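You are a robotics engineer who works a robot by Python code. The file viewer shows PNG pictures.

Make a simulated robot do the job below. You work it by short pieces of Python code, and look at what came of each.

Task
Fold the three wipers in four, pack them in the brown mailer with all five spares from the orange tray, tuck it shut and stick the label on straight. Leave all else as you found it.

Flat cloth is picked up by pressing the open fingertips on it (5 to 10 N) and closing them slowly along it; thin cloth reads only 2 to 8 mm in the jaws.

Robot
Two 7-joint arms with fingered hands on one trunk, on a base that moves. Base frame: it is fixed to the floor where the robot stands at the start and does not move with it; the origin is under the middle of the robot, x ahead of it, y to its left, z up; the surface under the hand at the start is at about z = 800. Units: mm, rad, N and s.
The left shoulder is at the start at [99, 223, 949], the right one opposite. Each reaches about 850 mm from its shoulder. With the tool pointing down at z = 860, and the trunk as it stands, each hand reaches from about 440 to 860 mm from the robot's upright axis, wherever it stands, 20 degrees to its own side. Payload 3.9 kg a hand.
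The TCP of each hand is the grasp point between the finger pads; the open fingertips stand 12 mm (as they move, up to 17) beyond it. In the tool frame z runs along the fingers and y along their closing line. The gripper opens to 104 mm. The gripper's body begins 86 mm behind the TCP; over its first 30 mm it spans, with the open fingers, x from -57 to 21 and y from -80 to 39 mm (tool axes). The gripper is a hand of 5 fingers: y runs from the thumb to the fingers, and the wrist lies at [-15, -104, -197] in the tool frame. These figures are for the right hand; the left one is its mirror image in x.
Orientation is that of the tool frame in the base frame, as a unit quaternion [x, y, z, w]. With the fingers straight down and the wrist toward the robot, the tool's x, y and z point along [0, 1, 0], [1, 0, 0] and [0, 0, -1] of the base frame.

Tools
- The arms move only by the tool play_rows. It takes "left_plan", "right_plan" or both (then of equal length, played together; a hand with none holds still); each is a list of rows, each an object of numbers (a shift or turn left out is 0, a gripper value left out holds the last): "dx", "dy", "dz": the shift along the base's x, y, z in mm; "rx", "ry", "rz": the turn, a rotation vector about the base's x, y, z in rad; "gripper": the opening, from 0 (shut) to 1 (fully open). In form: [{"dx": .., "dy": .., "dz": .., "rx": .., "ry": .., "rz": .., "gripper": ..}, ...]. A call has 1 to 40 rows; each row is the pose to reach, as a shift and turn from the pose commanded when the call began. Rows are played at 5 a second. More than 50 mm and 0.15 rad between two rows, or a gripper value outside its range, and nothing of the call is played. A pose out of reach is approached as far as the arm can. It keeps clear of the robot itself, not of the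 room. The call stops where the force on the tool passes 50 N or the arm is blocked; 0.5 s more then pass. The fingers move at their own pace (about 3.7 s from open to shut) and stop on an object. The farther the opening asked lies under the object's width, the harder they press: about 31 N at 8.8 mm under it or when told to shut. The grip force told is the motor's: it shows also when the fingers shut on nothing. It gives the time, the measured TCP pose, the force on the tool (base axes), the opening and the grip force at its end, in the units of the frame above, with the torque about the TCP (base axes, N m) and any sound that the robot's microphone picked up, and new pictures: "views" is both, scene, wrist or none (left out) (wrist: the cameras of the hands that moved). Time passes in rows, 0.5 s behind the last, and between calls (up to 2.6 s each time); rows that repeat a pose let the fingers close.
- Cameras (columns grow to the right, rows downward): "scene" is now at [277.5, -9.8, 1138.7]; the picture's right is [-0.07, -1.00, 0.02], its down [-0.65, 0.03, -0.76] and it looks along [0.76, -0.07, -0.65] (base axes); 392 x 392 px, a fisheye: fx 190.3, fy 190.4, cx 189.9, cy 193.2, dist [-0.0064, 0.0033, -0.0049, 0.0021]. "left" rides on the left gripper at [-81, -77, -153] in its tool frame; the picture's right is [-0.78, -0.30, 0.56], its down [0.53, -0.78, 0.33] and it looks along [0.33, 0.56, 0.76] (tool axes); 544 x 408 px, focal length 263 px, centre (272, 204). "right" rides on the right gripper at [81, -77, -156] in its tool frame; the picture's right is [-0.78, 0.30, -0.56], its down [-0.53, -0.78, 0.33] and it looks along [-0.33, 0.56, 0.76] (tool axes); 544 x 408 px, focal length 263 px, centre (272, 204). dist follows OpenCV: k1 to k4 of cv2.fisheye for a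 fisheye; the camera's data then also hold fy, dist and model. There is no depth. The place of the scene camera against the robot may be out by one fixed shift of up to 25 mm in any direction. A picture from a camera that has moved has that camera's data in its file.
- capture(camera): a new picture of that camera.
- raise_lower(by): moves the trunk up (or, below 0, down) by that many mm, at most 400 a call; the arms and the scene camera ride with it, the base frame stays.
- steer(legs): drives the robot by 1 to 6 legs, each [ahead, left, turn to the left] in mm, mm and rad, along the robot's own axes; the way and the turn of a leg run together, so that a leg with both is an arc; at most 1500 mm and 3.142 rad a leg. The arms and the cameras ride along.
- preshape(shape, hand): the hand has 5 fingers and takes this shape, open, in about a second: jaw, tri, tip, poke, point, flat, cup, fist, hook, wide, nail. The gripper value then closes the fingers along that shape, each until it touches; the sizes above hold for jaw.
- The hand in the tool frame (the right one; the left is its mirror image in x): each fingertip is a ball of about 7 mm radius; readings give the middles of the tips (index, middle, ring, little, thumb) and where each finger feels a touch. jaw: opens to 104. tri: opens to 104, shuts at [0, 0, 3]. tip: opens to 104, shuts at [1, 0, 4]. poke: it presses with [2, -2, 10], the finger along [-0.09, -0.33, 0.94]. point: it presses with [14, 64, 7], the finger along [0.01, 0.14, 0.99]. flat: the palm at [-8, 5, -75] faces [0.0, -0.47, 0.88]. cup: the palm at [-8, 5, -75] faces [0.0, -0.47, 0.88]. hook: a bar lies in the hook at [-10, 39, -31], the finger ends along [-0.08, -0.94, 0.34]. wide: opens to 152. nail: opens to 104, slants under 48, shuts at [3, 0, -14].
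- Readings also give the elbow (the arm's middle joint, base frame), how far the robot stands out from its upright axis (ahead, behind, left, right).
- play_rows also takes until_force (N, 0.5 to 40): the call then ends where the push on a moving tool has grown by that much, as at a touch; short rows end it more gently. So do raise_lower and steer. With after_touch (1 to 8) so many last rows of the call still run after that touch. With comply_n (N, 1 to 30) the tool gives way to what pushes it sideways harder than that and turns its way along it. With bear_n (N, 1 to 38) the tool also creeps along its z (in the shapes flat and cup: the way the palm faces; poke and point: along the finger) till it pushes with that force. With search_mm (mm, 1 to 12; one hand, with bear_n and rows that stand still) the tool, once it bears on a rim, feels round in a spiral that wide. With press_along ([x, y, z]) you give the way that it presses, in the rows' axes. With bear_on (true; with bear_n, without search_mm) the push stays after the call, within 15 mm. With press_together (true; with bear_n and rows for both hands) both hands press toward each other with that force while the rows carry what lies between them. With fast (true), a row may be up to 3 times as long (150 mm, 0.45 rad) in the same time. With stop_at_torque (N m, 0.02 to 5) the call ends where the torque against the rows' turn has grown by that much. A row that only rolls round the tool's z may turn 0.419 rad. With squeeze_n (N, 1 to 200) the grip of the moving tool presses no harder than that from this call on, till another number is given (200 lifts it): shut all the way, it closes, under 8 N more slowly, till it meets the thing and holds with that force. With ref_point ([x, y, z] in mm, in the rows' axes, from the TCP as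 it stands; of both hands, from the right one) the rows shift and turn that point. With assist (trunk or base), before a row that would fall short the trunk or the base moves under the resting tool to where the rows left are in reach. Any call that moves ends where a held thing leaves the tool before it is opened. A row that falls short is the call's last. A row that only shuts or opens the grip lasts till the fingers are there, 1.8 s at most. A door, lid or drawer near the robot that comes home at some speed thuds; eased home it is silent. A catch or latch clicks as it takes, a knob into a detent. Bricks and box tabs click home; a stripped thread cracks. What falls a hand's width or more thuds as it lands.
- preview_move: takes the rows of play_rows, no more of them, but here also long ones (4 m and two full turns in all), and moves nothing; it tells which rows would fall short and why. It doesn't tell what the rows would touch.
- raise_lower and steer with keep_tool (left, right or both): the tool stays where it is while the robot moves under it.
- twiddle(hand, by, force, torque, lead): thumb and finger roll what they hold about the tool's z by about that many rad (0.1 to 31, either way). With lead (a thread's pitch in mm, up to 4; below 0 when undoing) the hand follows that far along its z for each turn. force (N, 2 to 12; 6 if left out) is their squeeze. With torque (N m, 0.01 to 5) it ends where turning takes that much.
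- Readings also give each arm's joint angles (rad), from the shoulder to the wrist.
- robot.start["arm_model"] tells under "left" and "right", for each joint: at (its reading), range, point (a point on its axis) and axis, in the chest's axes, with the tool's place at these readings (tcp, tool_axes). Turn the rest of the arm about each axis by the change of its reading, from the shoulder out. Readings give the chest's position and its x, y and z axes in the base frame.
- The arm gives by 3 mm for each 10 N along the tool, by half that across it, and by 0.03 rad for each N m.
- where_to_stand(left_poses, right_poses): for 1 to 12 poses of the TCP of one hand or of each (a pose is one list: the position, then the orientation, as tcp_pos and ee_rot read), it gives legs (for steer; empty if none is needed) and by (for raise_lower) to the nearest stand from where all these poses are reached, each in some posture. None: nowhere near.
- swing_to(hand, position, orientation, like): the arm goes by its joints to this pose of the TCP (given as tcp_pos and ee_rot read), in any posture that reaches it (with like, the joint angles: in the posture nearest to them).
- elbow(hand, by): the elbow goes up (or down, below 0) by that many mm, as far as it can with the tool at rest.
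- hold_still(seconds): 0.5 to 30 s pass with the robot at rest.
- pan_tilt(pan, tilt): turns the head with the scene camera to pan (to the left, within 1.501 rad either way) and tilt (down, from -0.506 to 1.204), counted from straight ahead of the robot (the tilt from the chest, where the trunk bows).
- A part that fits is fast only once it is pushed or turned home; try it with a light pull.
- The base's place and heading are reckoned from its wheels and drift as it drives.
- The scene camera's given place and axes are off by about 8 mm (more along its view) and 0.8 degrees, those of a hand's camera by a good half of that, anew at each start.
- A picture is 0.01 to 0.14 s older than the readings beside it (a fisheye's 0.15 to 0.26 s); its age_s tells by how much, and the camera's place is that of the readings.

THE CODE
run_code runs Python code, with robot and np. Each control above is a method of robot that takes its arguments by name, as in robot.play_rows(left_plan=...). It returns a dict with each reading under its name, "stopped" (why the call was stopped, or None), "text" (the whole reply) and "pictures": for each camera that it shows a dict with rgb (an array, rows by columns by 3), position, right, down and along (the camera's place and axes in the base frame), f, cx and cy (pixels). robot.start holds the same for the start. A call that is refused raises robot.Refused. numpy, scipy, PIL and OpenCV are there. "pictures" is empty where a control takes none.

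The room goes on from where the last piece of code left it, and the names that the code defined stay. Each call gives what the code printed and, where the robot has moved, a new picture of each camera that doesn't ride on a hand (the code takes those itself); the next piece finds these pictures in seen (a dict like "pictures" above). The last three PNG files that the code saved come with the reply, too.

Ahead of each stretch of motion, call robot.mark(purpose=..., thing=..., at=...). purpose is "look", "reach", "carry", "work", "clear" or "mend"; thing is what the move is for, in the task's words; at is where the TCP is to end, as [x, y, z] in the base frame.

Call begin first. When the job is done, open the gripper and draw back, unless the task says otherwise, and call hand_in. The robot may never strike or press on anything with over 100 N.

Request:
begin()

```text
The code runs in /workdir/runs/start0.
t: 0.0
left_tcp_pos: [573.3, 192.6, 969.9]
left_ee_rot: [0.706, 0.708, -0.001, -0.001]
left_ft_force: [0.0, 0.0, 0.0]
left_ft_torque: [0.0, 0.0, 0.0]
left_grip_width: 103.7
left_gripper_force: 0.0
left_shape: jaw
left_fingertips: [[-5.6, 58.0, 2.7], [11.4, 58.8, 4.0], [28.2, 59.2, 0.2], [43.0, 57.0, -18.5], [-0.3, -59.8, 3.0]]
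left_joint angles: [2.159, 0.773, -1.201, 1.782, 1.326, -1.719, 0.941]
left_elbow: [336.0, 439.0, 1021.0]
right_tcp_pos: [526.5, -230.3, 930.0]
right_ee_rot: [0.709, 0.705, 0.002, -0.001]
right_ft_force: [0.0, 0.0, 0.0]
right_ft_torque: [0.0, 0.0, 0.0]
right_grip_width: 103.7
right_gripper_force: 0.1
right_shape: jaw
right_fingertips: [[5.9, 57.2, 3.3], [-10.5, 58.3, 4.2], [-28.8, 58.7, -0.2], [-42.9, 56.1, -19.2], [0.3, -58.8, 2.1]]
right_joint angles: [2.08, 0.981, -1.169, 2.03, -1.792, 1.689, -2.15]
right_elbow: [292.0, -485.0, 994.0]
trunk travel left (down, up): [-90.0, 301.0]
robot x, y, heading: [-1.9, 3.2, -0.0]
stands out: [650.0, 450.0, 510.0, 560.0]
chest position: [64.3, -0.2, 960.6]
chest axes: [[0.9481, 0.0001, -0.318], [0.0, 1.0, 0.0002], [0.318, -0.0002, 0.9481]]
head pan, tilt: [-0.077, 0.38]
at 0 s; pictures: scene
```

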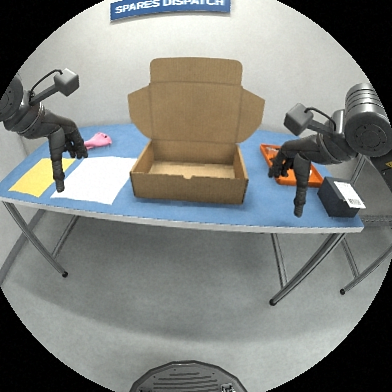

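```python
import numpy as np, cv2
from PIL import Image
print(robot.start.keys())
for k,v in robot.start['pictures'].items():
    print(k, {a:(b if a!='rgb' else b.shape) for a,b in v.items()})
def save(p,name,scale=2,crop=None):
    im=Image.fromarray(p['rgb'] if isinstance(p,dict) else p)
    if crop: im=im.crop(crop)
    im=im.resize((int(im.width*scale),int(im.height*scale)),Image.LANCZOS)
    im.save(name)
r=robot.capture(camera='scene'); print(r.keys()); S0=r['pictures']['scene']
L0=robot.capture(camera='left')['pictures']['left']
R0=robot.capture(camera='right')['pictures']['right']
save(S0,'s.png',3); save(L0,'l.png',2); save(R0,'r.png',2)
for p in (S0,L0,R0): print({a:(b if a!='rgb' else b.shape) for a,b in p.items()})
print(robot.start['arm_model'])
```

```text
dict_keys(['stopped', 'text', 't', 'left_tcp_pos', 'left_ee_rot', 'left_ft_force', 'left_ft_torque', 'left_grip_width', 'left_gripper_force', 'left_shape', 'left_fingertips', 'left_joint angles', 'left_elbow', 'right_tcp_pos', 'right_ee_rot', 'right_ft_force', 'right_ft_torque', 'right_grip_width', 'right_gripper_force', 'right_shape', 'right_fingertips', 'right_joint angles', 'right_elbow', 'trunk travel left (down, up)', 'robot x, y, heading', 'stands out', 'chest position', 'chest axes', 'head pan, tilt', 'pictures', 'arm_model'])
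scene {'position': array([ 277.5,   -9.8, 1138.7]), 'right': array([-0.0719, -0.9971,  0.0239]), 'down': array([-0.6459,  0.0283, -0.7629]), 'along': array([ 0.76  , -0.0703, -0.6461]), 'f': 190.3, 'cx': 189.9, 'cy': 193.2, 'fy': 190.4, 'dist': array([-0.0064,  0.0033, -0.0049,  0.0021]), 'model': 'fisheye', 'age_s': 0.159, 'rgb': (392, 392, 3)}
right {'position': array([ 449.2, -149.9, 1085.7]), 'right': array([ 0.2934, -0.78  ,  0.5528]), 'down': array([-0.7789, -0.5303, -0.3347]), 'along': array([ 0.5543, -0.3323, -0.7631]), 'f': 262.8, 'cx': 272.0, 'cy': 204.0, 'age_s': 0.039, 'rgb': (408, 544, 3)}
left {'position': array([ 496. ,  113.6, 1122.5]), 'right': array([-0.2957, -0.7768, -0.5561]), 'down': array([-0.7795,  0.5328, -0.3296]), 'along': array([ 0.5523,  0.336 , -0.763 ]), 'f': 262.8, 'cx': 272.0, 'cy': 204.0, 'age_s': 0.043, 'rgb': (408, 544, 3)}
dict_keys(['stopped', 'text', 'taken', 'pictures'])
{'position': array([ 277.5,   -9.8, 1138.7]), 'right': array([-0.0719, -0.9971,  0.0239]), 'down': array([-0.6459,  0.0283, -0.7629]), 'along': array([ 0.76  , -0.0703, -0.6461]), 'f': 190.3, 'cx': 189.9, 'cy': 193.2, 'fy': 190.4, 'dist': array([-0.0064,  0.0033, -0.0049,  0.0021]), 'model': 'fisheye', 'age_s': 0.159, 'rgb': (392, 392, 3)}
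{'position': array([ 496. ,  113.6, 1122.5]), 'right': array([-0.2957, -0.7768, -0.5561]), 'down': array([-0.7795,  0.5328, -0.3296]), 'along': array([ 0.5523,  0.336 , -0.763 ]), 'f': 262.8, 'cx': 272.0, 'cy': 204.0, 'age_s': 0.043, 'rgb': (408, 544, 3)}
{'position': array([ 449.2, -149.9, 1085.7]), 'right': array([ 0.2934, -0.78  ,  0.5528]), 'down': array([-0.7789, -0.5303, -0.3347]), 'along': array([ 0.5543, -0.3323, -0.7631]), 'f': 262.8, 'cx': 272.0, 'cy': 204.0, 'age_s': 0.039, 'rgb': (408, 544, 3)}
{'left': {'at': [2.15915, 0.77318, -1.20061, 1.78146, 1.32645, -1.7195, 0.94126], 'range': [[-1.15192, 2.96706], [-0.40143, 2.56563], [-2.56563, 2.56563], [0.03491, 2.51327], [-2.86234, 2.86234], [-2.00713, 2.00713], [-3.00197, 3.00197]], 'point': [[37.0, 153.8, -0.1], [37.0, 223.3, -0.1], [95.4, 291.9, 39.1], [238.4, 438.8, 143.8], [271.5, 372.4, 209.1], [314.1, 208.2, 325.4], [359.5, 208.2, 294.3]], 'axis': [[-0.0001, -1.0, 0.0002], [-0.5575, 0.0002, 0.8302], [-0.5942, -0.6985, -0.3988], [0.7295, -0.2591, -0.633], [-0.2072, 0.7983, -0.5655], [-0.456, -0.5902, -0.6661], [-0.8253, 0.0003, 0.5647]], 'slides': [False, False, False, False, False, False, False], 'tcp': [476.1, 193.1, 171.9], 'tool_axes': [[-0.0008, 1.0, -0.0017], [0.9477, 0.0013, 0.3193], [0.3193, -0.0013, -0.9477]]}, 'right': {'at': [2.08008, 0.98088, -1.1692, 2.02999, -1.7921, 1.68965, -2.15059], 'range': [[-1.15192, 2.96706], [-0.40143, 2.56563], [-2.56563, 2.56563], [0.03491, 2.51327], [-2.86234, 2.86234], [-2.00713, 2.00713], [-3.00197, 3.00197]], 'point': [[37.0, -153.3, 0.0], [37.0, -222.8, 0.0], [84.6, -304.5, 26.8], [205.3, -484.8, 103.7], [238.6, -415.1, 165.3], [282.0, -244.9, 272.3], [327.5, -245.0, 241.4]], 'axis': [[-0.0001, -1.0, 0.0002], [0.4902, -0.0002, -0.8716], [0.4848, -0.831, 0.2729],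 [-0.7343, -0.2172, 0.6431], [0.211, 0.8275, 0.5204], [-0.4682, 0.5529, -0.6893], [0.827, -0.0006, -0.5623]], 'slides': [False, False, False, False, False, False, False], 'tcp': [444.4, -229.8, 119.3], 'tool_axes': [[0.0039, 1.0, 0.0047], [0.9467, -0.0052, 0.3221], [0.3221, 0.0032, -0.9467]]}}
at 0 s; pictures: s.png, l.png, r.png
```

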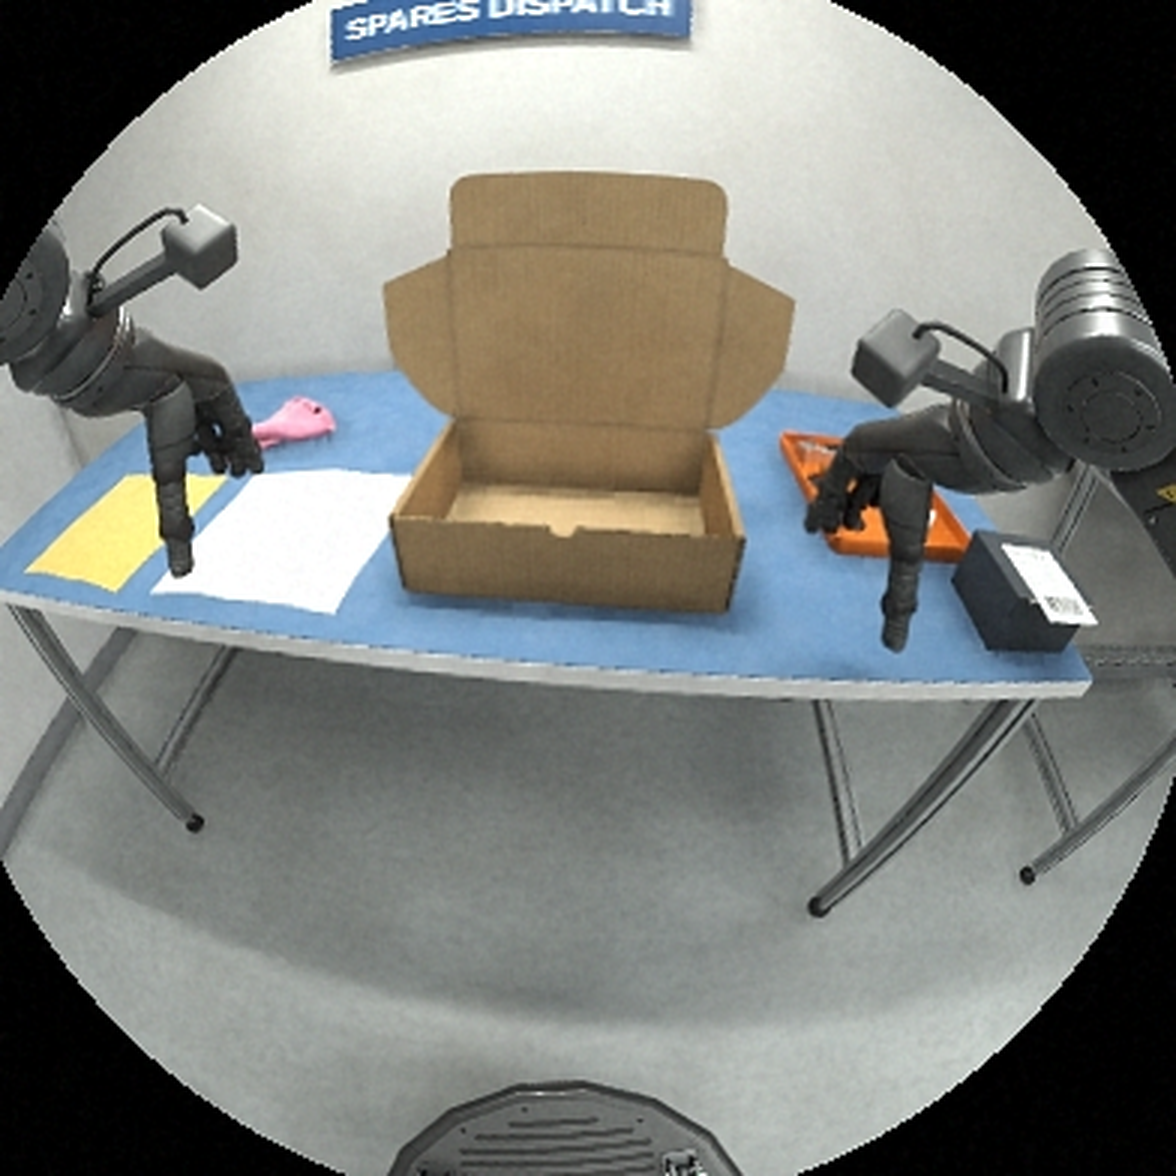

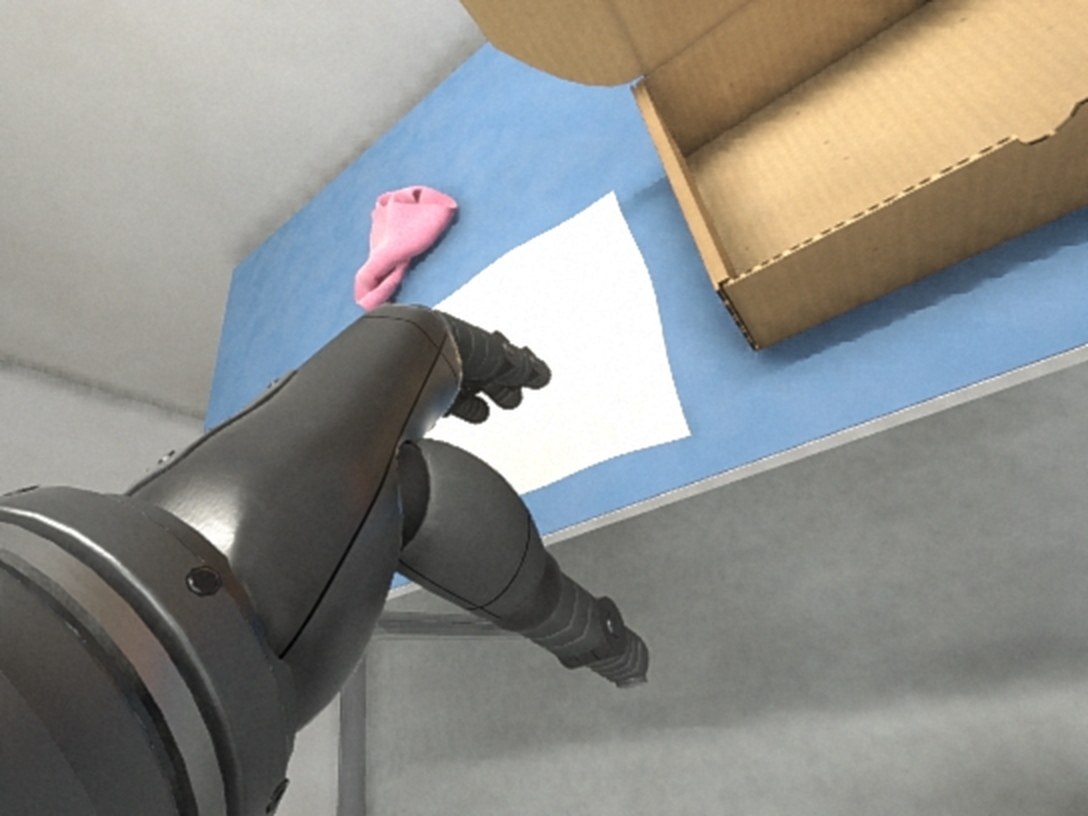

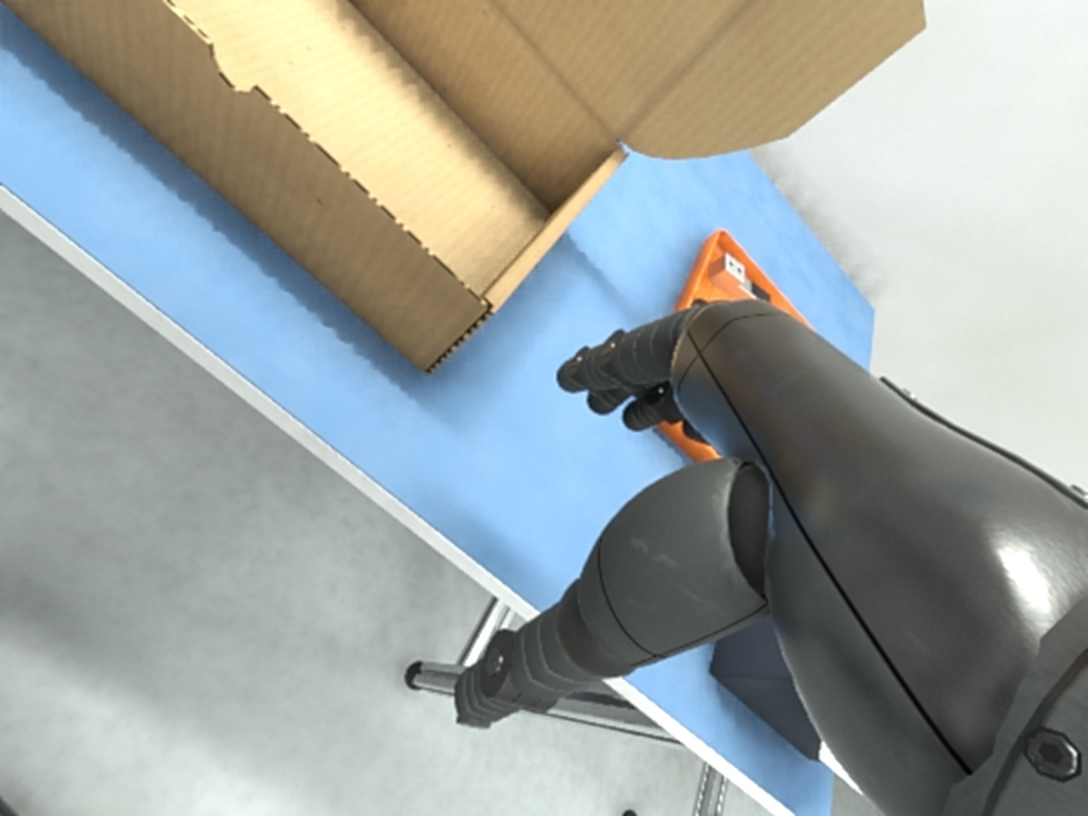

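```python
from scipy.spatial.transform import Rotation as Rot
np.set_printoptions(precision=1,suppress=True,linewidth=150)
def ray(p,u,v):
    if p.get('model')=='fisheye':
        x=(u-p['cx'])/p['f']; y=(v-p['cy'])/p['fy']; td=np.hypot(x,y); k=p['dist']; th=td
        for i in range(10):
            th=td/(1+k[0]*th**2+k[1]*th**4+k[2]*th**6+k[3]*th**8)
        s=np.sin(th)/max(td,1e-9); d=np.array([x*s,y*s,np.cos(th)])
    else:
        d=np.array([(u-p['cx'])/p['f'],(v-p['cy'])/p['f'],1.]); d/=np.linalg.norm(d)
    return d[0]*np.array(p['right'])+d[1]*np.array(p['down'])+d[2]*np.array(p['along'])
def hit(p,u,v,z=800):
    d=ray(p,u,v); o=np.array(p['position']); return o+d*(z-o[2])/d[2]
def proj(p,P):
    P=np.asarray(P,float); q=P-np.array(p['position'])
    x=q@np.array(p['right']); y=q@np.array(p['down']); z=q@np.array(p['along'])
    if p.get('model')=='fisheye':
        r=np.hypot(x,y); th=np.arctan2(r,z); k=p['dist']
        td=th*(1+k[0]*th**2+k[1]*th**4+k[2]*th**6+k[3]*th**8)
        return np.stack([p['cx']+p['f']*td*x/np.maximum(r,1e-9),p['cy']+p['fy']*td*y/np.maximum(r,1e-9)],-1)
    z=np.where(z>1,z,np.nan)
    return np.stack([p['cx']+p['f']*x/z,p['cy']+p['f']*y/z],-1)
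def tri(obs):
    A=np.zeros((3,3)); b=np.zeros(3)
    for p,u,v in obs:
        d=ray(p,u,v); M=np.eye(3)-np.outer(d,d); A+=M; b+=M@np.array(p['position'])
    X=np.linalg.solve(A,b)
    return X,[float(np.linalg.norm(np.cross(X-np.array(p['position']),ray(p,u,v)))) for p,u,v in obs]
def top(p,name=None,z=800,xr=(450,1100),yr=(-650,800),s=1.0,grid=50):
    xs=np.arange(xr[1],xr[0],-1/s); ys=np.arange(yr[1],yr[0],-1/s)
    X,Y=np.meshgrid(xs,ys,indexing='ij'); uv=proj(p,np.stack([X,Y,np.full_like(X,z)],-1))
    uv=np.nan_to_num(uv,nan=-10).astype(np.float32)
    im=cv2.remap(p['rgb'],uv[...,0],uv[...,1],cv2.INTER_CUBIC)
    if grid:
        ov=im.copy()
        for x in range(int(np.ceil(xr[0]/grid)*grid),int(xr[1])+1,grid):
            r=int(round((xr[1]-x)*s)); cv2.line(ov,(0,r),(im.shape[1],r),(255,0,0),1)
        for y in range(int(np.ceil(yr[0]/grid)*grid),int(yr[1])+1,grid):
            c=int(round((yr[1]-y)*s)); cv2.line(ov,(c,0),(c,im.shape[0]),(255,0,0),1)
        im=cv2.addWeighted(im,0.75,ov,0.25,0)
        for x in range(int(np.ceil(xr[0]/grid)*grid),int(xr[1])+1,grid):
            r=int(round((xr[1]-x)*s)); cv2.putText(im,str(x),(2,r-2),cv2.FONT_HERSHEY_SIMPLEX,0.4,(255,0,0),1)
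        for y in range(int(np.ceil(yr[0]/grid)*grid),int(yr[1])+1,grid):
            c=int(round((yr[1]-y)*s)); cv2.putText(im,str(y),(c+2,12),cv2.FONT_HERSHEY_SIMPLEX,0.4,(255,0,0),1)
    if name: Image.fromarray(im).save(name)
    return im
top(S0,'a.png'); top(L0,'b.png'); top(R0,'c.png')
for nm,obs in {'box FL bottom':[(S0,405/3,591/3),(L0,757/2,349/2)],'box FL top':[(S0,391/3,516/3),(L0,720/2,287/2)],
 'box FR bottom':[(S0,728/3,611/3),(R0,428/2,373/2)],'box FR top':[(S0,745/3,538/3),(R0,492/2,310/2)],
 'white FR':[(S0,336/3,613/3),(L0,690/2,435/2)],'notch':[(S0,565/3,537/3),(L0,1040/2,141/2),(R0,235/2,88/2)]}.items():
    print(nm,tri(obs))
```

```text
box FL bottom (array([671.1, 103.1, 798.3]), [3.2175396569185954, 3.217539750406109])
box FL top (array([668.2, 102.4, 882.6]), [2.0833429403659736, 2.0832868478050135])
box FR bottom (array([ 637.3, -192. ,  788. ]), [1.5267852072274295, 1.5267927744992844])
box FR top (array([ 648.5, -195.1,  863. ]), [1.5678007231675128, 1.5678148457966816])
white FR (array([645.9, 167.1, 794.5]), [1.9746409301788688, 1.9745185132397547])
notch (array([652.8, -40. , 867.4]), [1.8272054170065855, 3.854405808531512, 5.578384288469308])
at 0 s; pictures: a.png, b.png, c.png
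```

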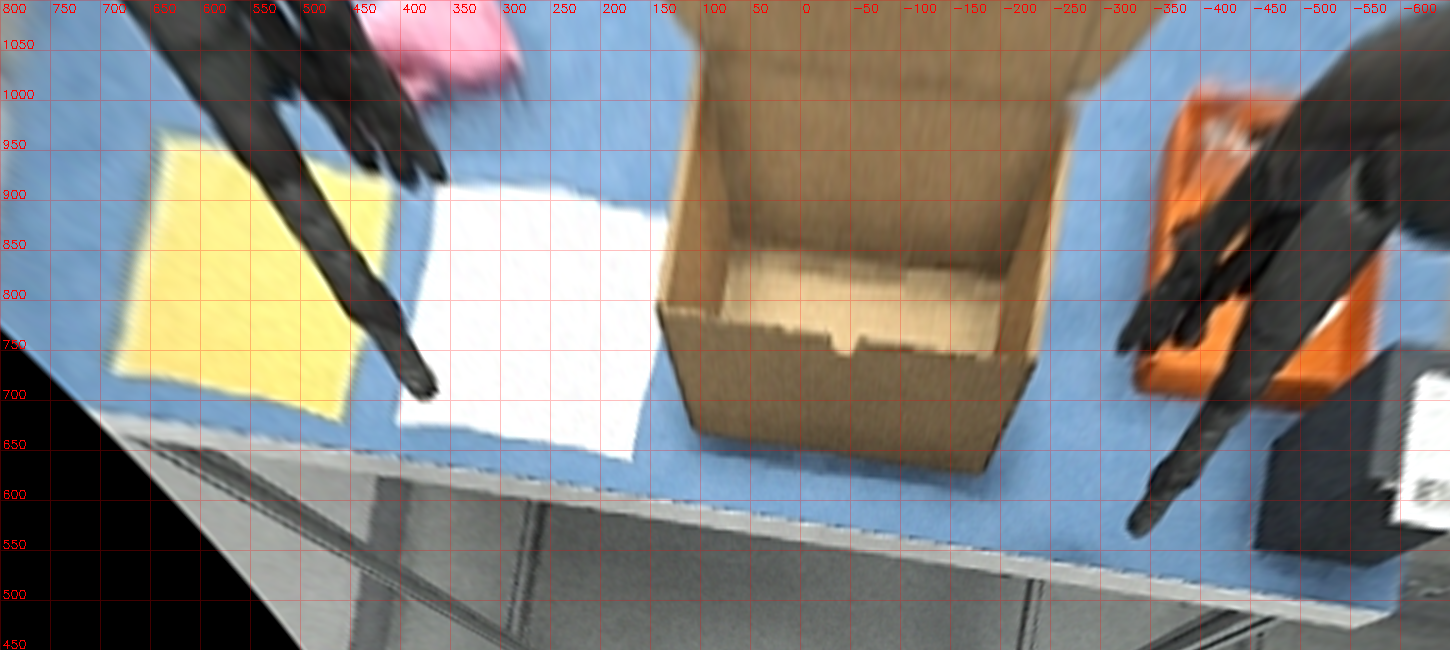

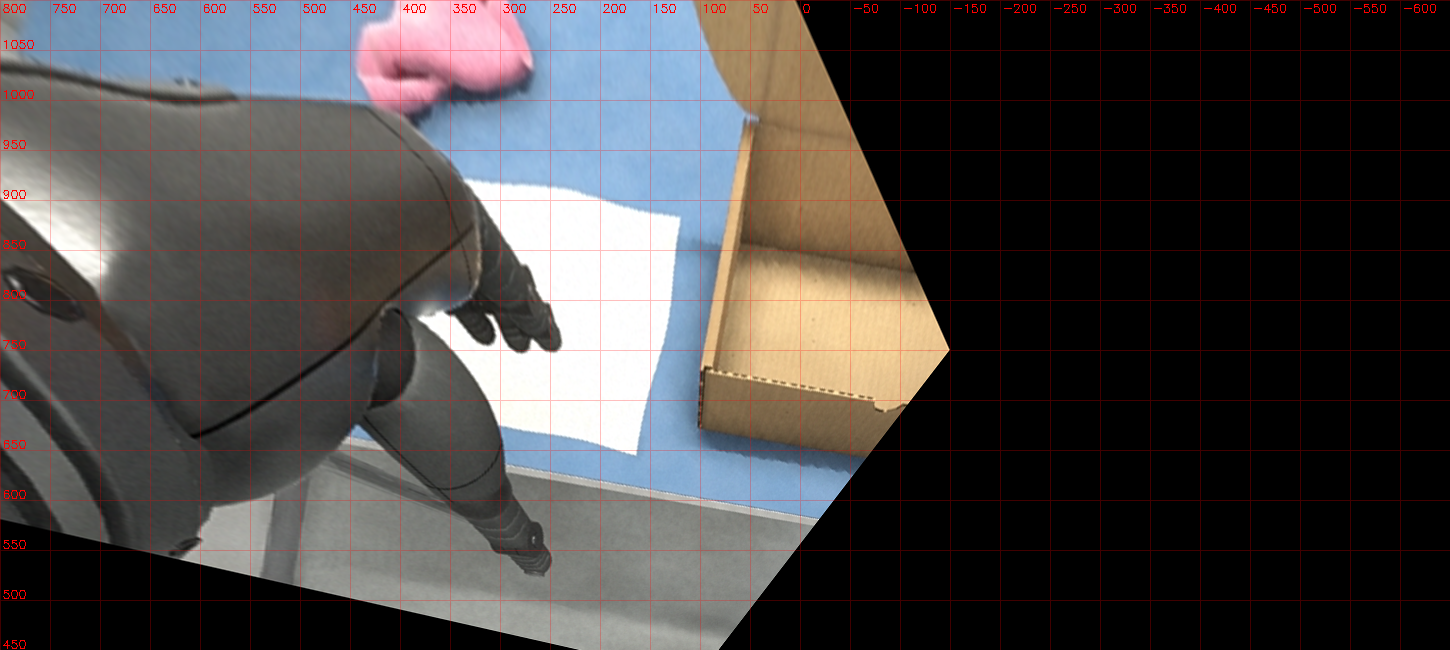

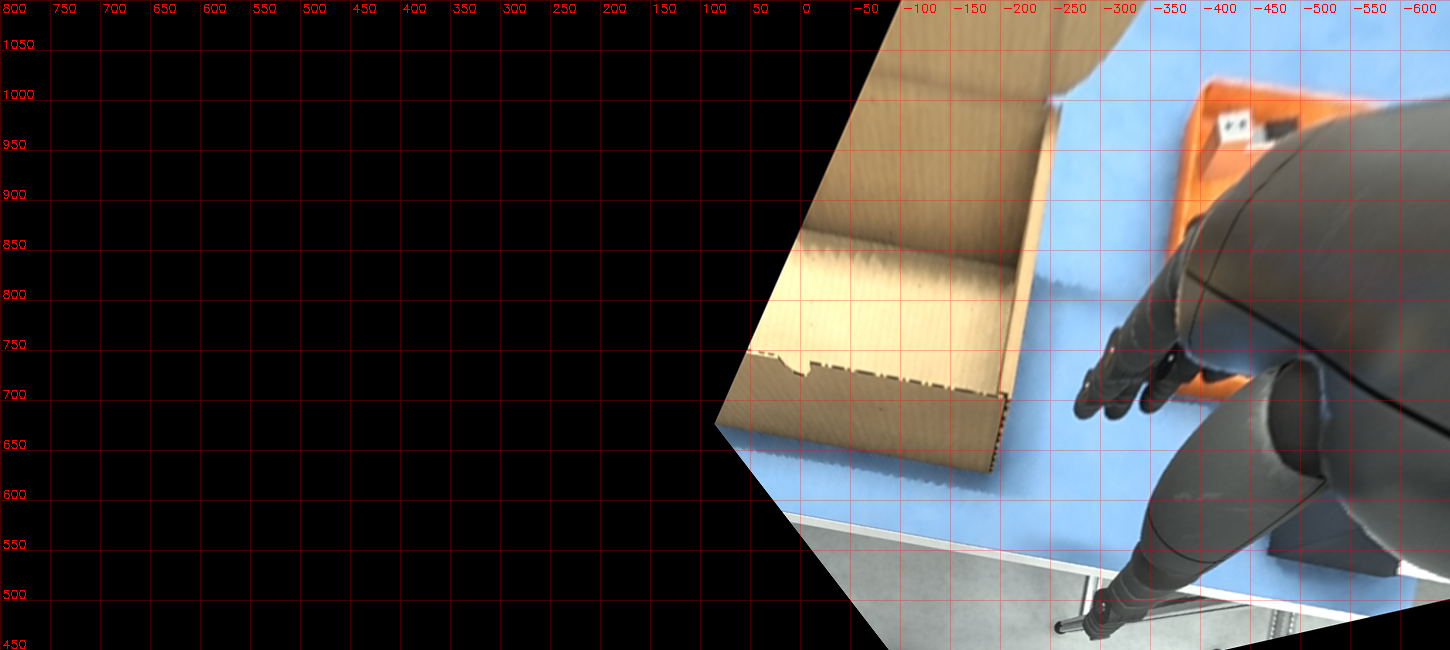

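```python
th=-0.158; U=np.array([np.cos(th),np.sin(th),0]); V=np.array([-np.sin(th),np.cos(th),0])
def uv(P): return np.array([P@U,P@V,P[2]])
for nm,(a,b) in {'skirt1':(10,850),'skirt2':(135,635),'legFL':(195,825),'legFR':(820,908),'base front':(575,1082),'cartleg':(1027,876)}.items():
    print(nm,uv(hit(S0,a/3,b/3,0)))
print('base front z=200',hit(S0,575/3,1082/3,200),hit(S0,575/3,1082/3,300))
for nm,(a,b) in {'skirtL':(365,800),'skirtL2':(367,660)}.items(): print(nm,uv(hit(L0,a/2,b/2,0)))
for nm,(a,b) in {'tabBL':(234,268),'tabB':(488,42),'tabL':(205,430),'tabF1':(545,537),'tabF2':(1087,343)}.items(): print(nm,uv(hit(L0,a/2,b/2,800)))
for nm,(a,b) in {'tabBR':(874,312),'tabF1':(0,185),'tabF2':(795,815)}.items(): print(nm,uv(hit(R0,a/2,b/2,800)))
save(L0,'a.png',8,(160,80,250,165))
save(S0,'b.png',8,(250,120,392,240))
save(S0,'c.png',7,(115,45,275,215))
```

```text
skirt1 [ 332.8 1514.5    0. ]
skirt2 [1171.8 1526.5    0. ]
legFL [628.5 921.5   0. ]
legFR [ 620.9 -488.3    0. ]
base front [261.2  -3.9   0. ]
cartleg [  620.3 -1095.8     0. ]
base front z=200 [260.8 -38.8 200. ] [262.6 -35.7 300. ]
skirtL [ 353.8 1555.6    0. ]
skirtL2 [ 686.8 1545.9    0. ]
tabBL [1233.6  925.   800. ]
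tabB [1223.4  342.8  800. ]
tabL [908.8 931.  800. ]
tabF1 [579.9 387.3 800. ]
tabF2 [577.1  72.9 800. ]
tabBR [1259.3 -542.3  800. ]
tabF1 [578.2 110.1 800. ]
tabF2 [ 567.3 -487.   800. ]
at 0 s; pictures: a.png, b.png, c.png
```

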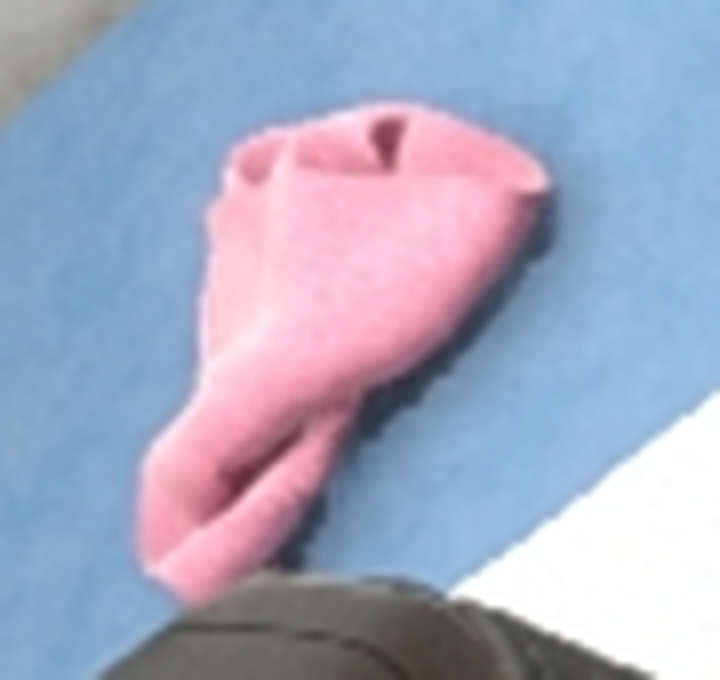

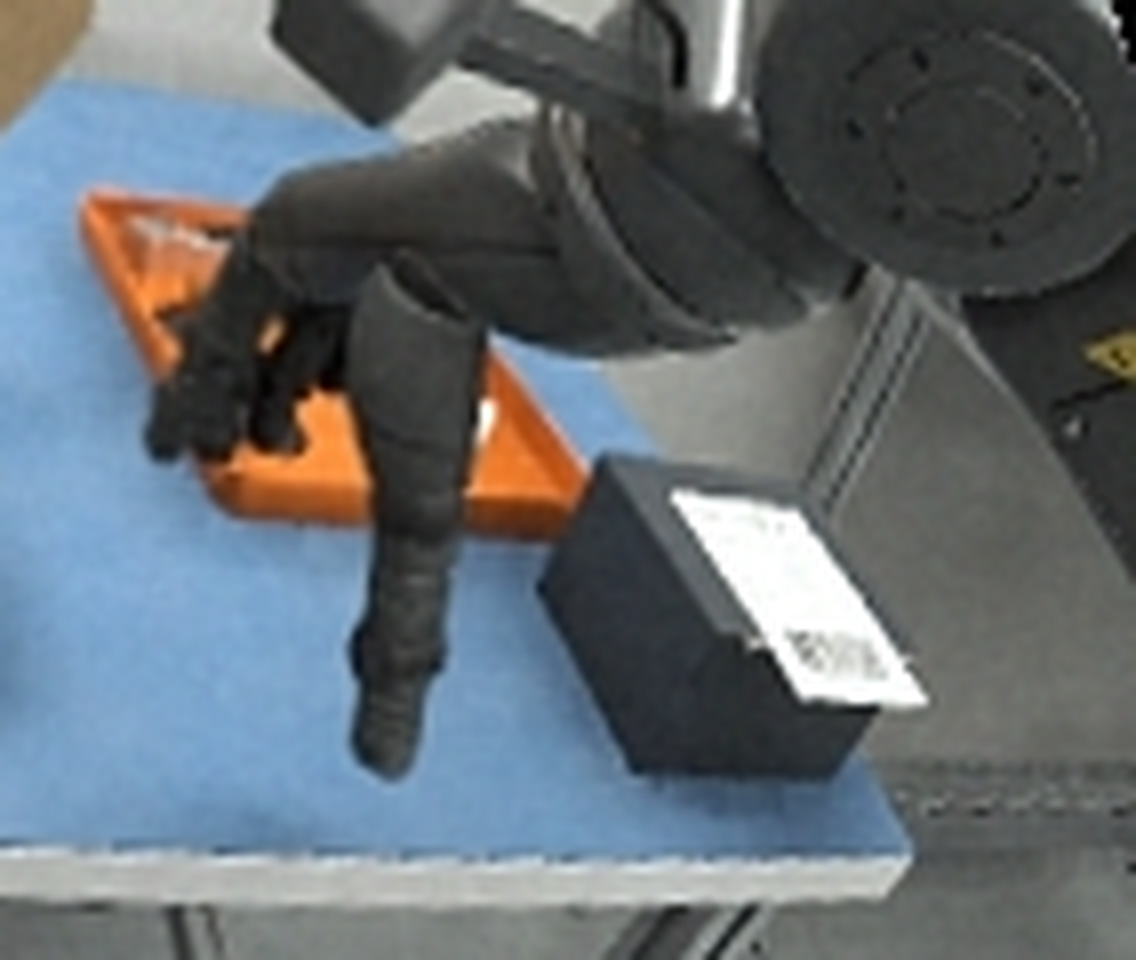

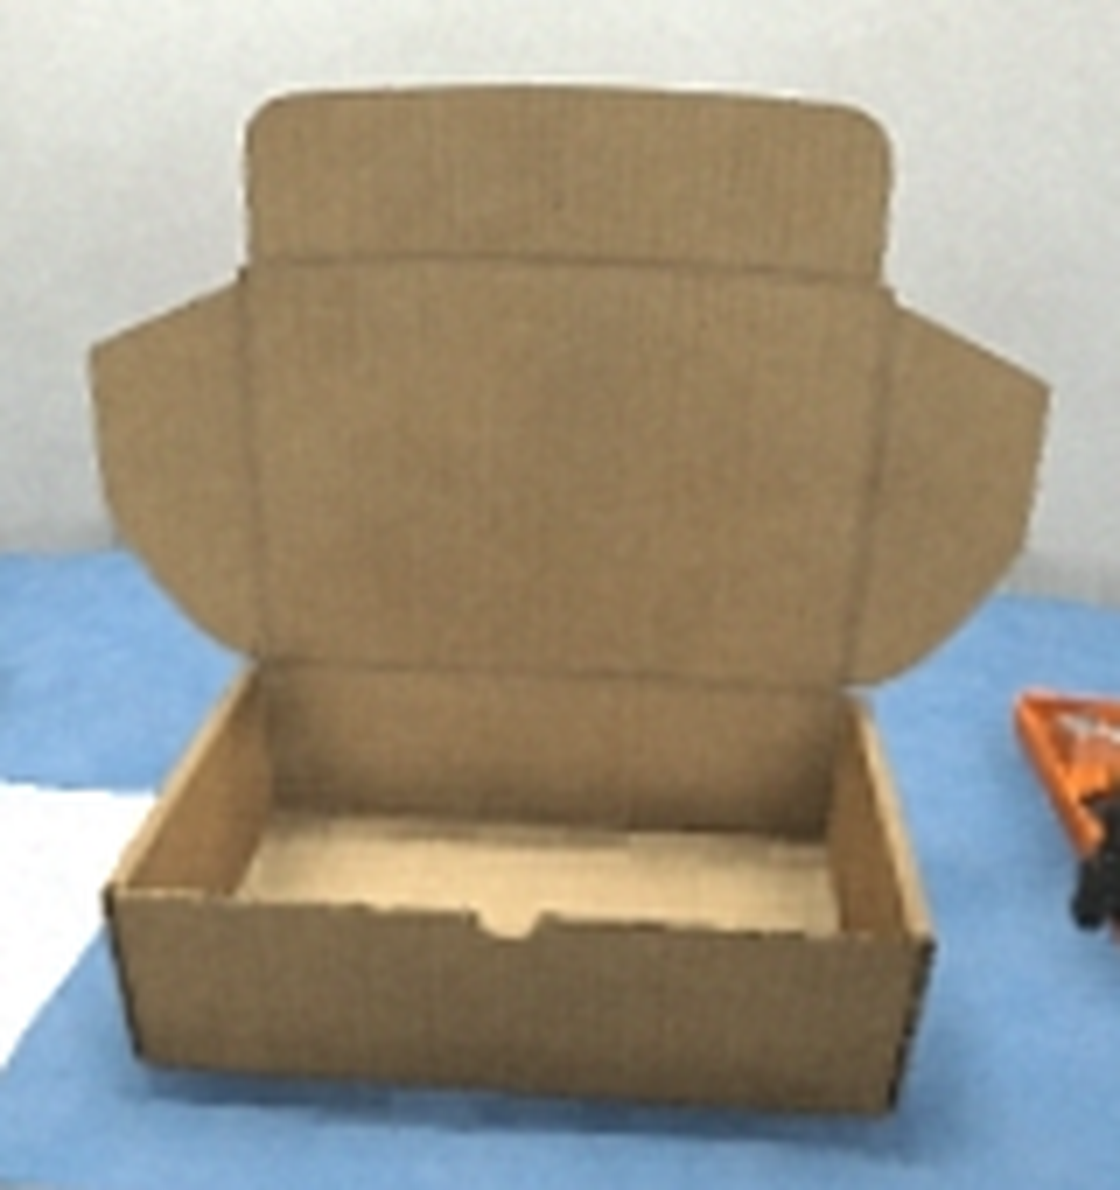

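```python
ST=dict(robot.start)
def upd(r,show=True):
    global ST
    for k,v in r.items():
        if k not in('pictures','text'): ST[k]=v
    if show: brief(r)
    return r
def brief(r):
    s=f"t={r.get('t')} stopped={r.get('stopped')}"
    for h in('left','right'):
        if h+'_tcp_pos' in r:
            s+=f"\n {h[0].upper()} pos{np.array(r[h+'_tcp_pos'])} F{np.array(r[h+'_ft_force'])} w={r[h+'_grip_width']} g={r[h+'_gripper_force']}"
    print(s)
robot.mark(purpose='reach',thing='white wiper',at=[573,193,1170])
r=upd(robot.raise_lower(by=200)); print(r['text'])
S1=robot.capture(camera='scene')['pictures']['scene']
L1=robot.capture(camera='left')['pictures']['left']
R1=robot.capture(camera='right')['pictures']['right']
save(S1,'s.png',3); save(L1,'l.png',2); save(R1,'r.png',2)
```

```text
t=3.1 stopped=None
 L pos[ 573.9  192.  1169.2] F[ 0.1  0.4 -0.5] w=103.7 g=0.1
 R pos[ 527.4 -230.7 1129.1] F[-0.3 -0.2  0.1] w=103.7 g=0.0
t: 3.1
left_tcp_pos: [573.9, 192.0, 1169.2]
left_ee_rot: [0.707, 0.707, 0.0, 0.0]
left_ft_force: [0.1, 0.4, -0.5]
left_ft_torque: [-0.06, -0.02, -0.03]
left_grip_width: 103.7
left_gripper_force: 0.1
left_shape: jaw
left_fingertips: [[-5.6, 58.0, 2.7], [11.4, 58.8, 4.0], [28.2, 59.2, 0.2], [43.0, 57.0, -18.5], [-0.3, -59.8, 3.0]]
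left_joint angles: [1.573, 0.552, -0.857, 1.511, 0.969, -1.796, 0.679]
left_elbow: [308.0, 382.0, 1177.0]
right_tcp_pos: [527.4, -230.7, 1129.1]
right_ee_rot: [0.709, 0.705, 0.003, 0.001]
right_ft_force: [-0.3, -0.2, 0.1]
right_ft_torque: [0.03, -0.04, 0.0]
right_grip_width: 103.7
right_gripper_force: 0.0
right_shape: jaw
right_fingertips: [[5.9, 57.2, 3.3], [-10.5, 58.3, 4.2], [-28.8, 58.7, -0.2], [-42.9, 56.1, -19.2], [0.3, -58.8, 2.1]]
right_joint angles: [1.674, 0.859, -1.162, 1.785, -1.948, 1.593, -2.292]
right_elbow: [248.0, -459.0, 1197.0]
trunk travel left (down, up): [-290.0, 101.0]
robot x, y, heading: [-1.9, 3.2, -0.0]
stands out: [650.0, 370.0, 460.0, 540.0]
chest position: [-16.5, -0.5, 1175.6]
chest axes: [[0.9992, 0.0, -0.0404], [0.0, 1.0, 0.0004], [0.0404, -0.0004, 0.9992]]
head pan, tilt: [-0.077, 0.38]
at 3 s; pictures: scene, s.png, l.png, r.png
```

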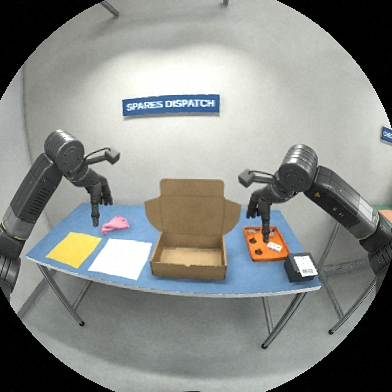

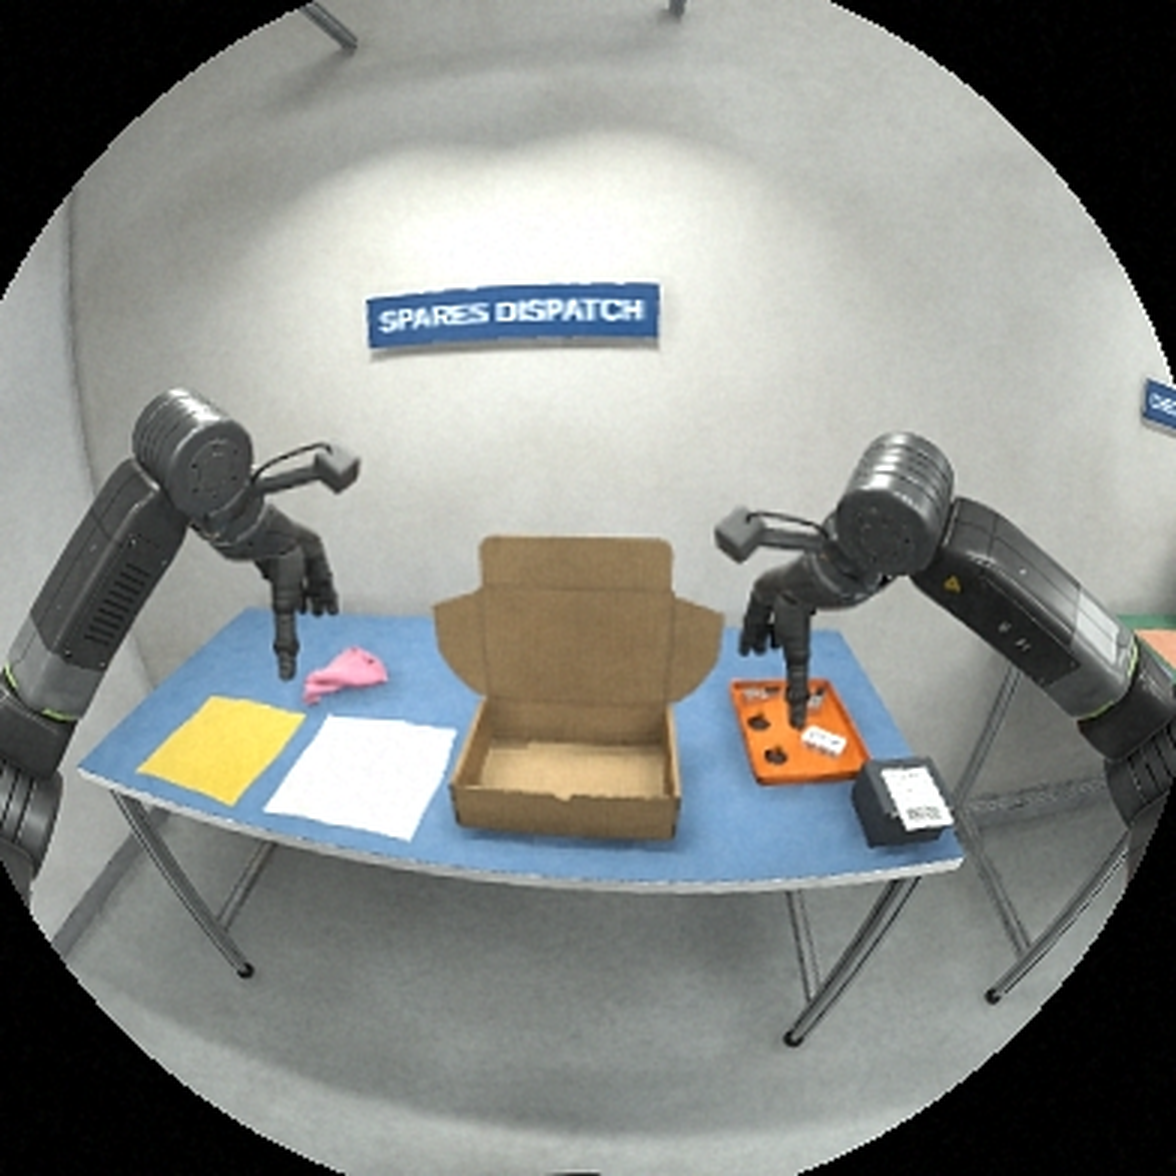

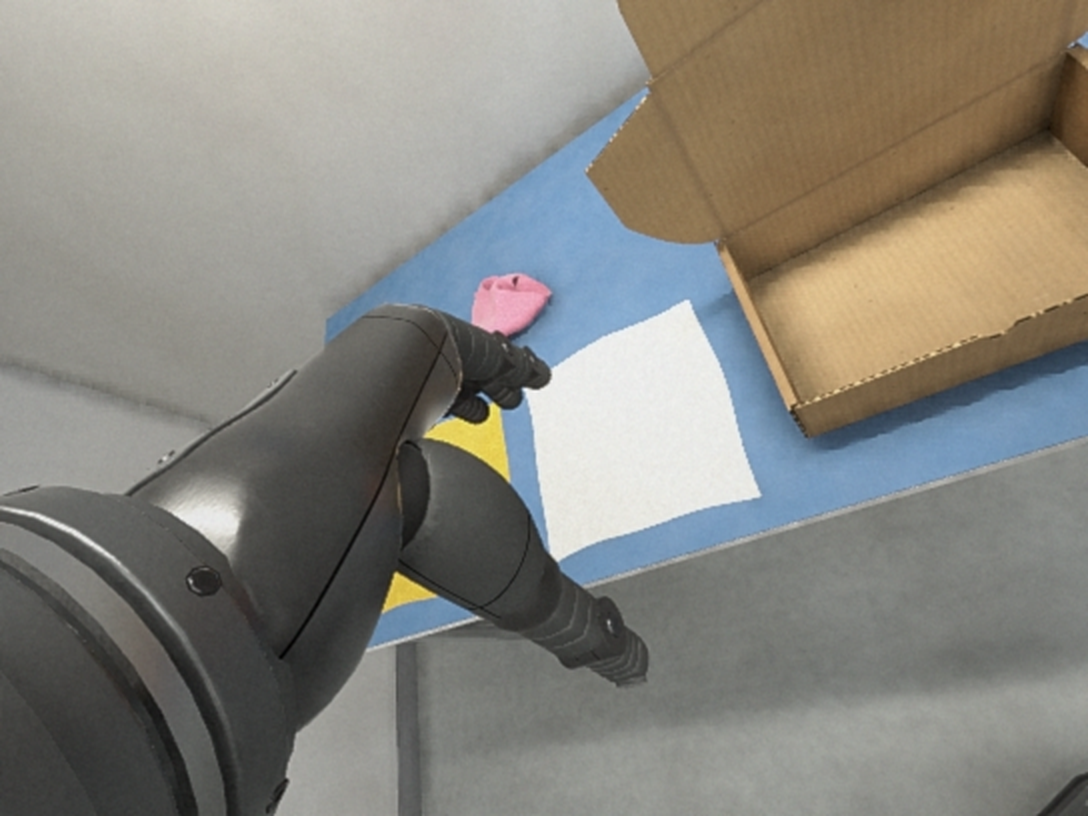

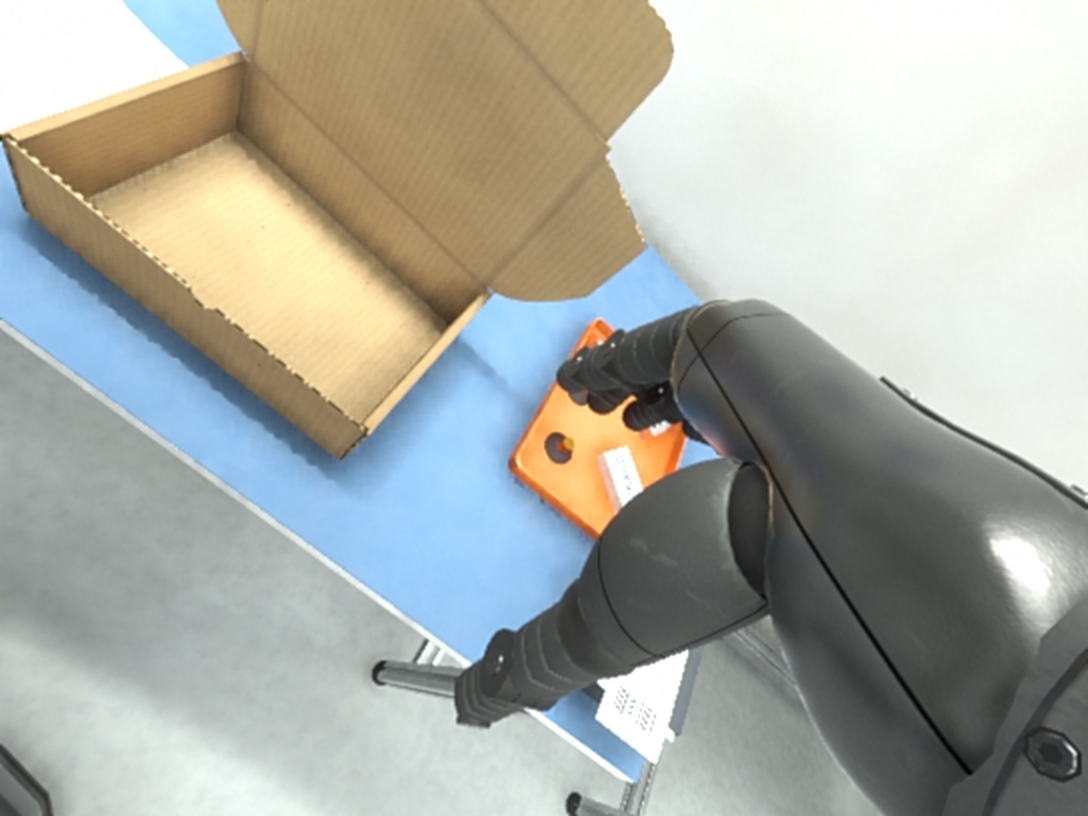

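```python
pts={
'FL bot':[(L0,757/2,349/2),(L1,808/2,436/2),(R1,25/2,211/2)],
'FL top':[(L0,718/2,289/2),(L1,791/2,410/2),(R1,2/2,135/2)],
'FR bot':[(R0,428/2,373/2),(R1,340/2,459/2),(S1,675/3,838/3)],
'FR top':[(R0,493/2,310/2),(R1,368/2,433/2),(S1,681/3,797/3)],
'hinge L':[(L0,644/2,78/2),(L1,726/2,240/2),(R1,247/2,57/2)],
'hinge R':[(R0,619/2,143/2),(R1,486/2,288/2),(L1,1067/2,47/2)],
'floor BL':[(R1,236/2,131/2),(S1,500/3,738/3)],
'floor BR':[(L1,1049/2,131/2),(S1,662/3,745/3)],
'lid TL':[(L1,650/2,85/2),(S1,483/3,590/3),(S0,448/3,254/3)],
'lid TR':[(R1,607/2,148/2),(S1,672/3,592/3),(S0,724/3,260/3)],
'flapL tip':[(L1,586/2,175/2),(S1,433/3,607/3),(S0,383/3,286/3)],
'flapR tip':[(R1,646/2,247/2),(S1,724/3,613/3),(S0,796/3,301/3),(R0,926/2,26/2)],
'flapL mid':[(L1,624/2,227/2),(L0,490/2,42/2)],
'flapR mid':[(R1,590/2,295/2),(R0,790/2,136/2)],
'white FR':[(L0,690/2,435/2),(L1,761/2,496/2),(S1,409/3,840/3)],
'white BR':[(L0,613/2,191/2),(L1,688/2,299/2),(S1,456/3,729/3)],
'white FL':[(L1,553/2,560/2),(S1,264/3,809/3),(S0,150/3,593/3)],
}
for k,o in pts.items():
    X,e=tri(o); print(k,X,uv(X),np.round(e,1))
top(S1,'a.png',xr=(450,1200)); top(L1,'b.png',xr=(450,1200)); save(S1,'c.png',10,(230,205,330,295))

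# arm model
AM=robot.start['arm_model']
def fk(h,q,full=False):
    m=AM[h]; R=np.eye(3); t=np.zeros(3); P=[]; A=[]
    for i in range(7):
        a=np.array(m['axis'][i]); a/=np.linalg.norm(a); p=np.array(m['point'][i])
        P.append(R@p+t); A.append(R@a)
        Ri=Rot.from_rotvec(a*(q[i]-m['at'][i])).as_matrix()
        t=R@(p-Ri@p)+t; R=R@Ri
    pos=R@np.array(m['tcp'])+t; Rt=R@np.array(m['tool_axes']).T
    return (pos,Rt,np.array(P),np.array(A)) if full else (pos,Rt)
def chest(): return np.array(ST['chest position']),np.array(ST['chest axes']).T
c,Rc=chest()
for h in('left','right'):
    p,R=fk(h,ST[h+'_joint angles']); print(c+Rc@p,ST[h+'_tcp_pos'])
```

```text
FL bot [669.4 101.2 814.1] [645.1 205.3 814.1] [4.3 1.  3.5]
FL top [670.1 102.4 889.2] [645.7 206.5 889.2] [4.4 0.8 4.8]
FR bot [ 624.8 -189.8  805.6] [646.9 -89.1 805.6] [0.7 0.8 0.1]
FR top [ 625.4 -189.9  886.4] [647.5 -89.2 886.4] [1.7 1.  2. ]
hinge L [860.7  60.4 886.3] [840.5 195.1 886.3] [ 7.3  4.6 11.7]
hinge R [ 818.5 -214.2  889.2] [842.  -82.7 889.2] [4.  3.8 7.7]
floor BL [846.8  49.2 823.2] [828.5 181.8 823.2] [6.9 6.9]
floor BR [ 807.3 -205.2  813. ] [829.5 -75.6 813. ] [4.7 4.7]
lid TL [ 864.5   59.4 1066.5] [ 844.4  194.7 1066.5] [3.  4.1 7. ]
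lid TR [ 858.1 -214.3 1063.2] [ 881.2  -76.6 1063.2] [4.6 3.7 4. ]
flapL tip [ 873.7  132.3 1036.7] [ 842.   268.2 1036.7] [3.5 2.6 5. ]
flapR tip [ 817.9 -285.5 1045.2] [ 852.6 -153.3 1045.2] [ 4.1  4.6  9.4 10. ]
flapL mid [879.7 129.2 959.9] [848.4 266.  959.9] [0.4 0.4]
flapR mid [ 810.9 -289.1  976.2] [ 846.3 -157.9  976.2] [0.5 0.5]
white FR [645.6 166.  799.2] [611.5 265.5 799.2] [1.5 1.1 2.1]
white BR [887.  120.9 799.4] [856.9 259.  799.4] [3.6 0.5 3.4]
white FL [692.8 410.7 788.8] [619.5 514.6 788.8] [5.  3.4 7.1]
[ 571.2  192.8 1171.6] [573.9, 192.0, 1169.2]
[ 524.8 -230.8 1131.6] [527.4, -230.7, 1129.1]
at 3 s; pictures: a.png, b.png, c.png
```

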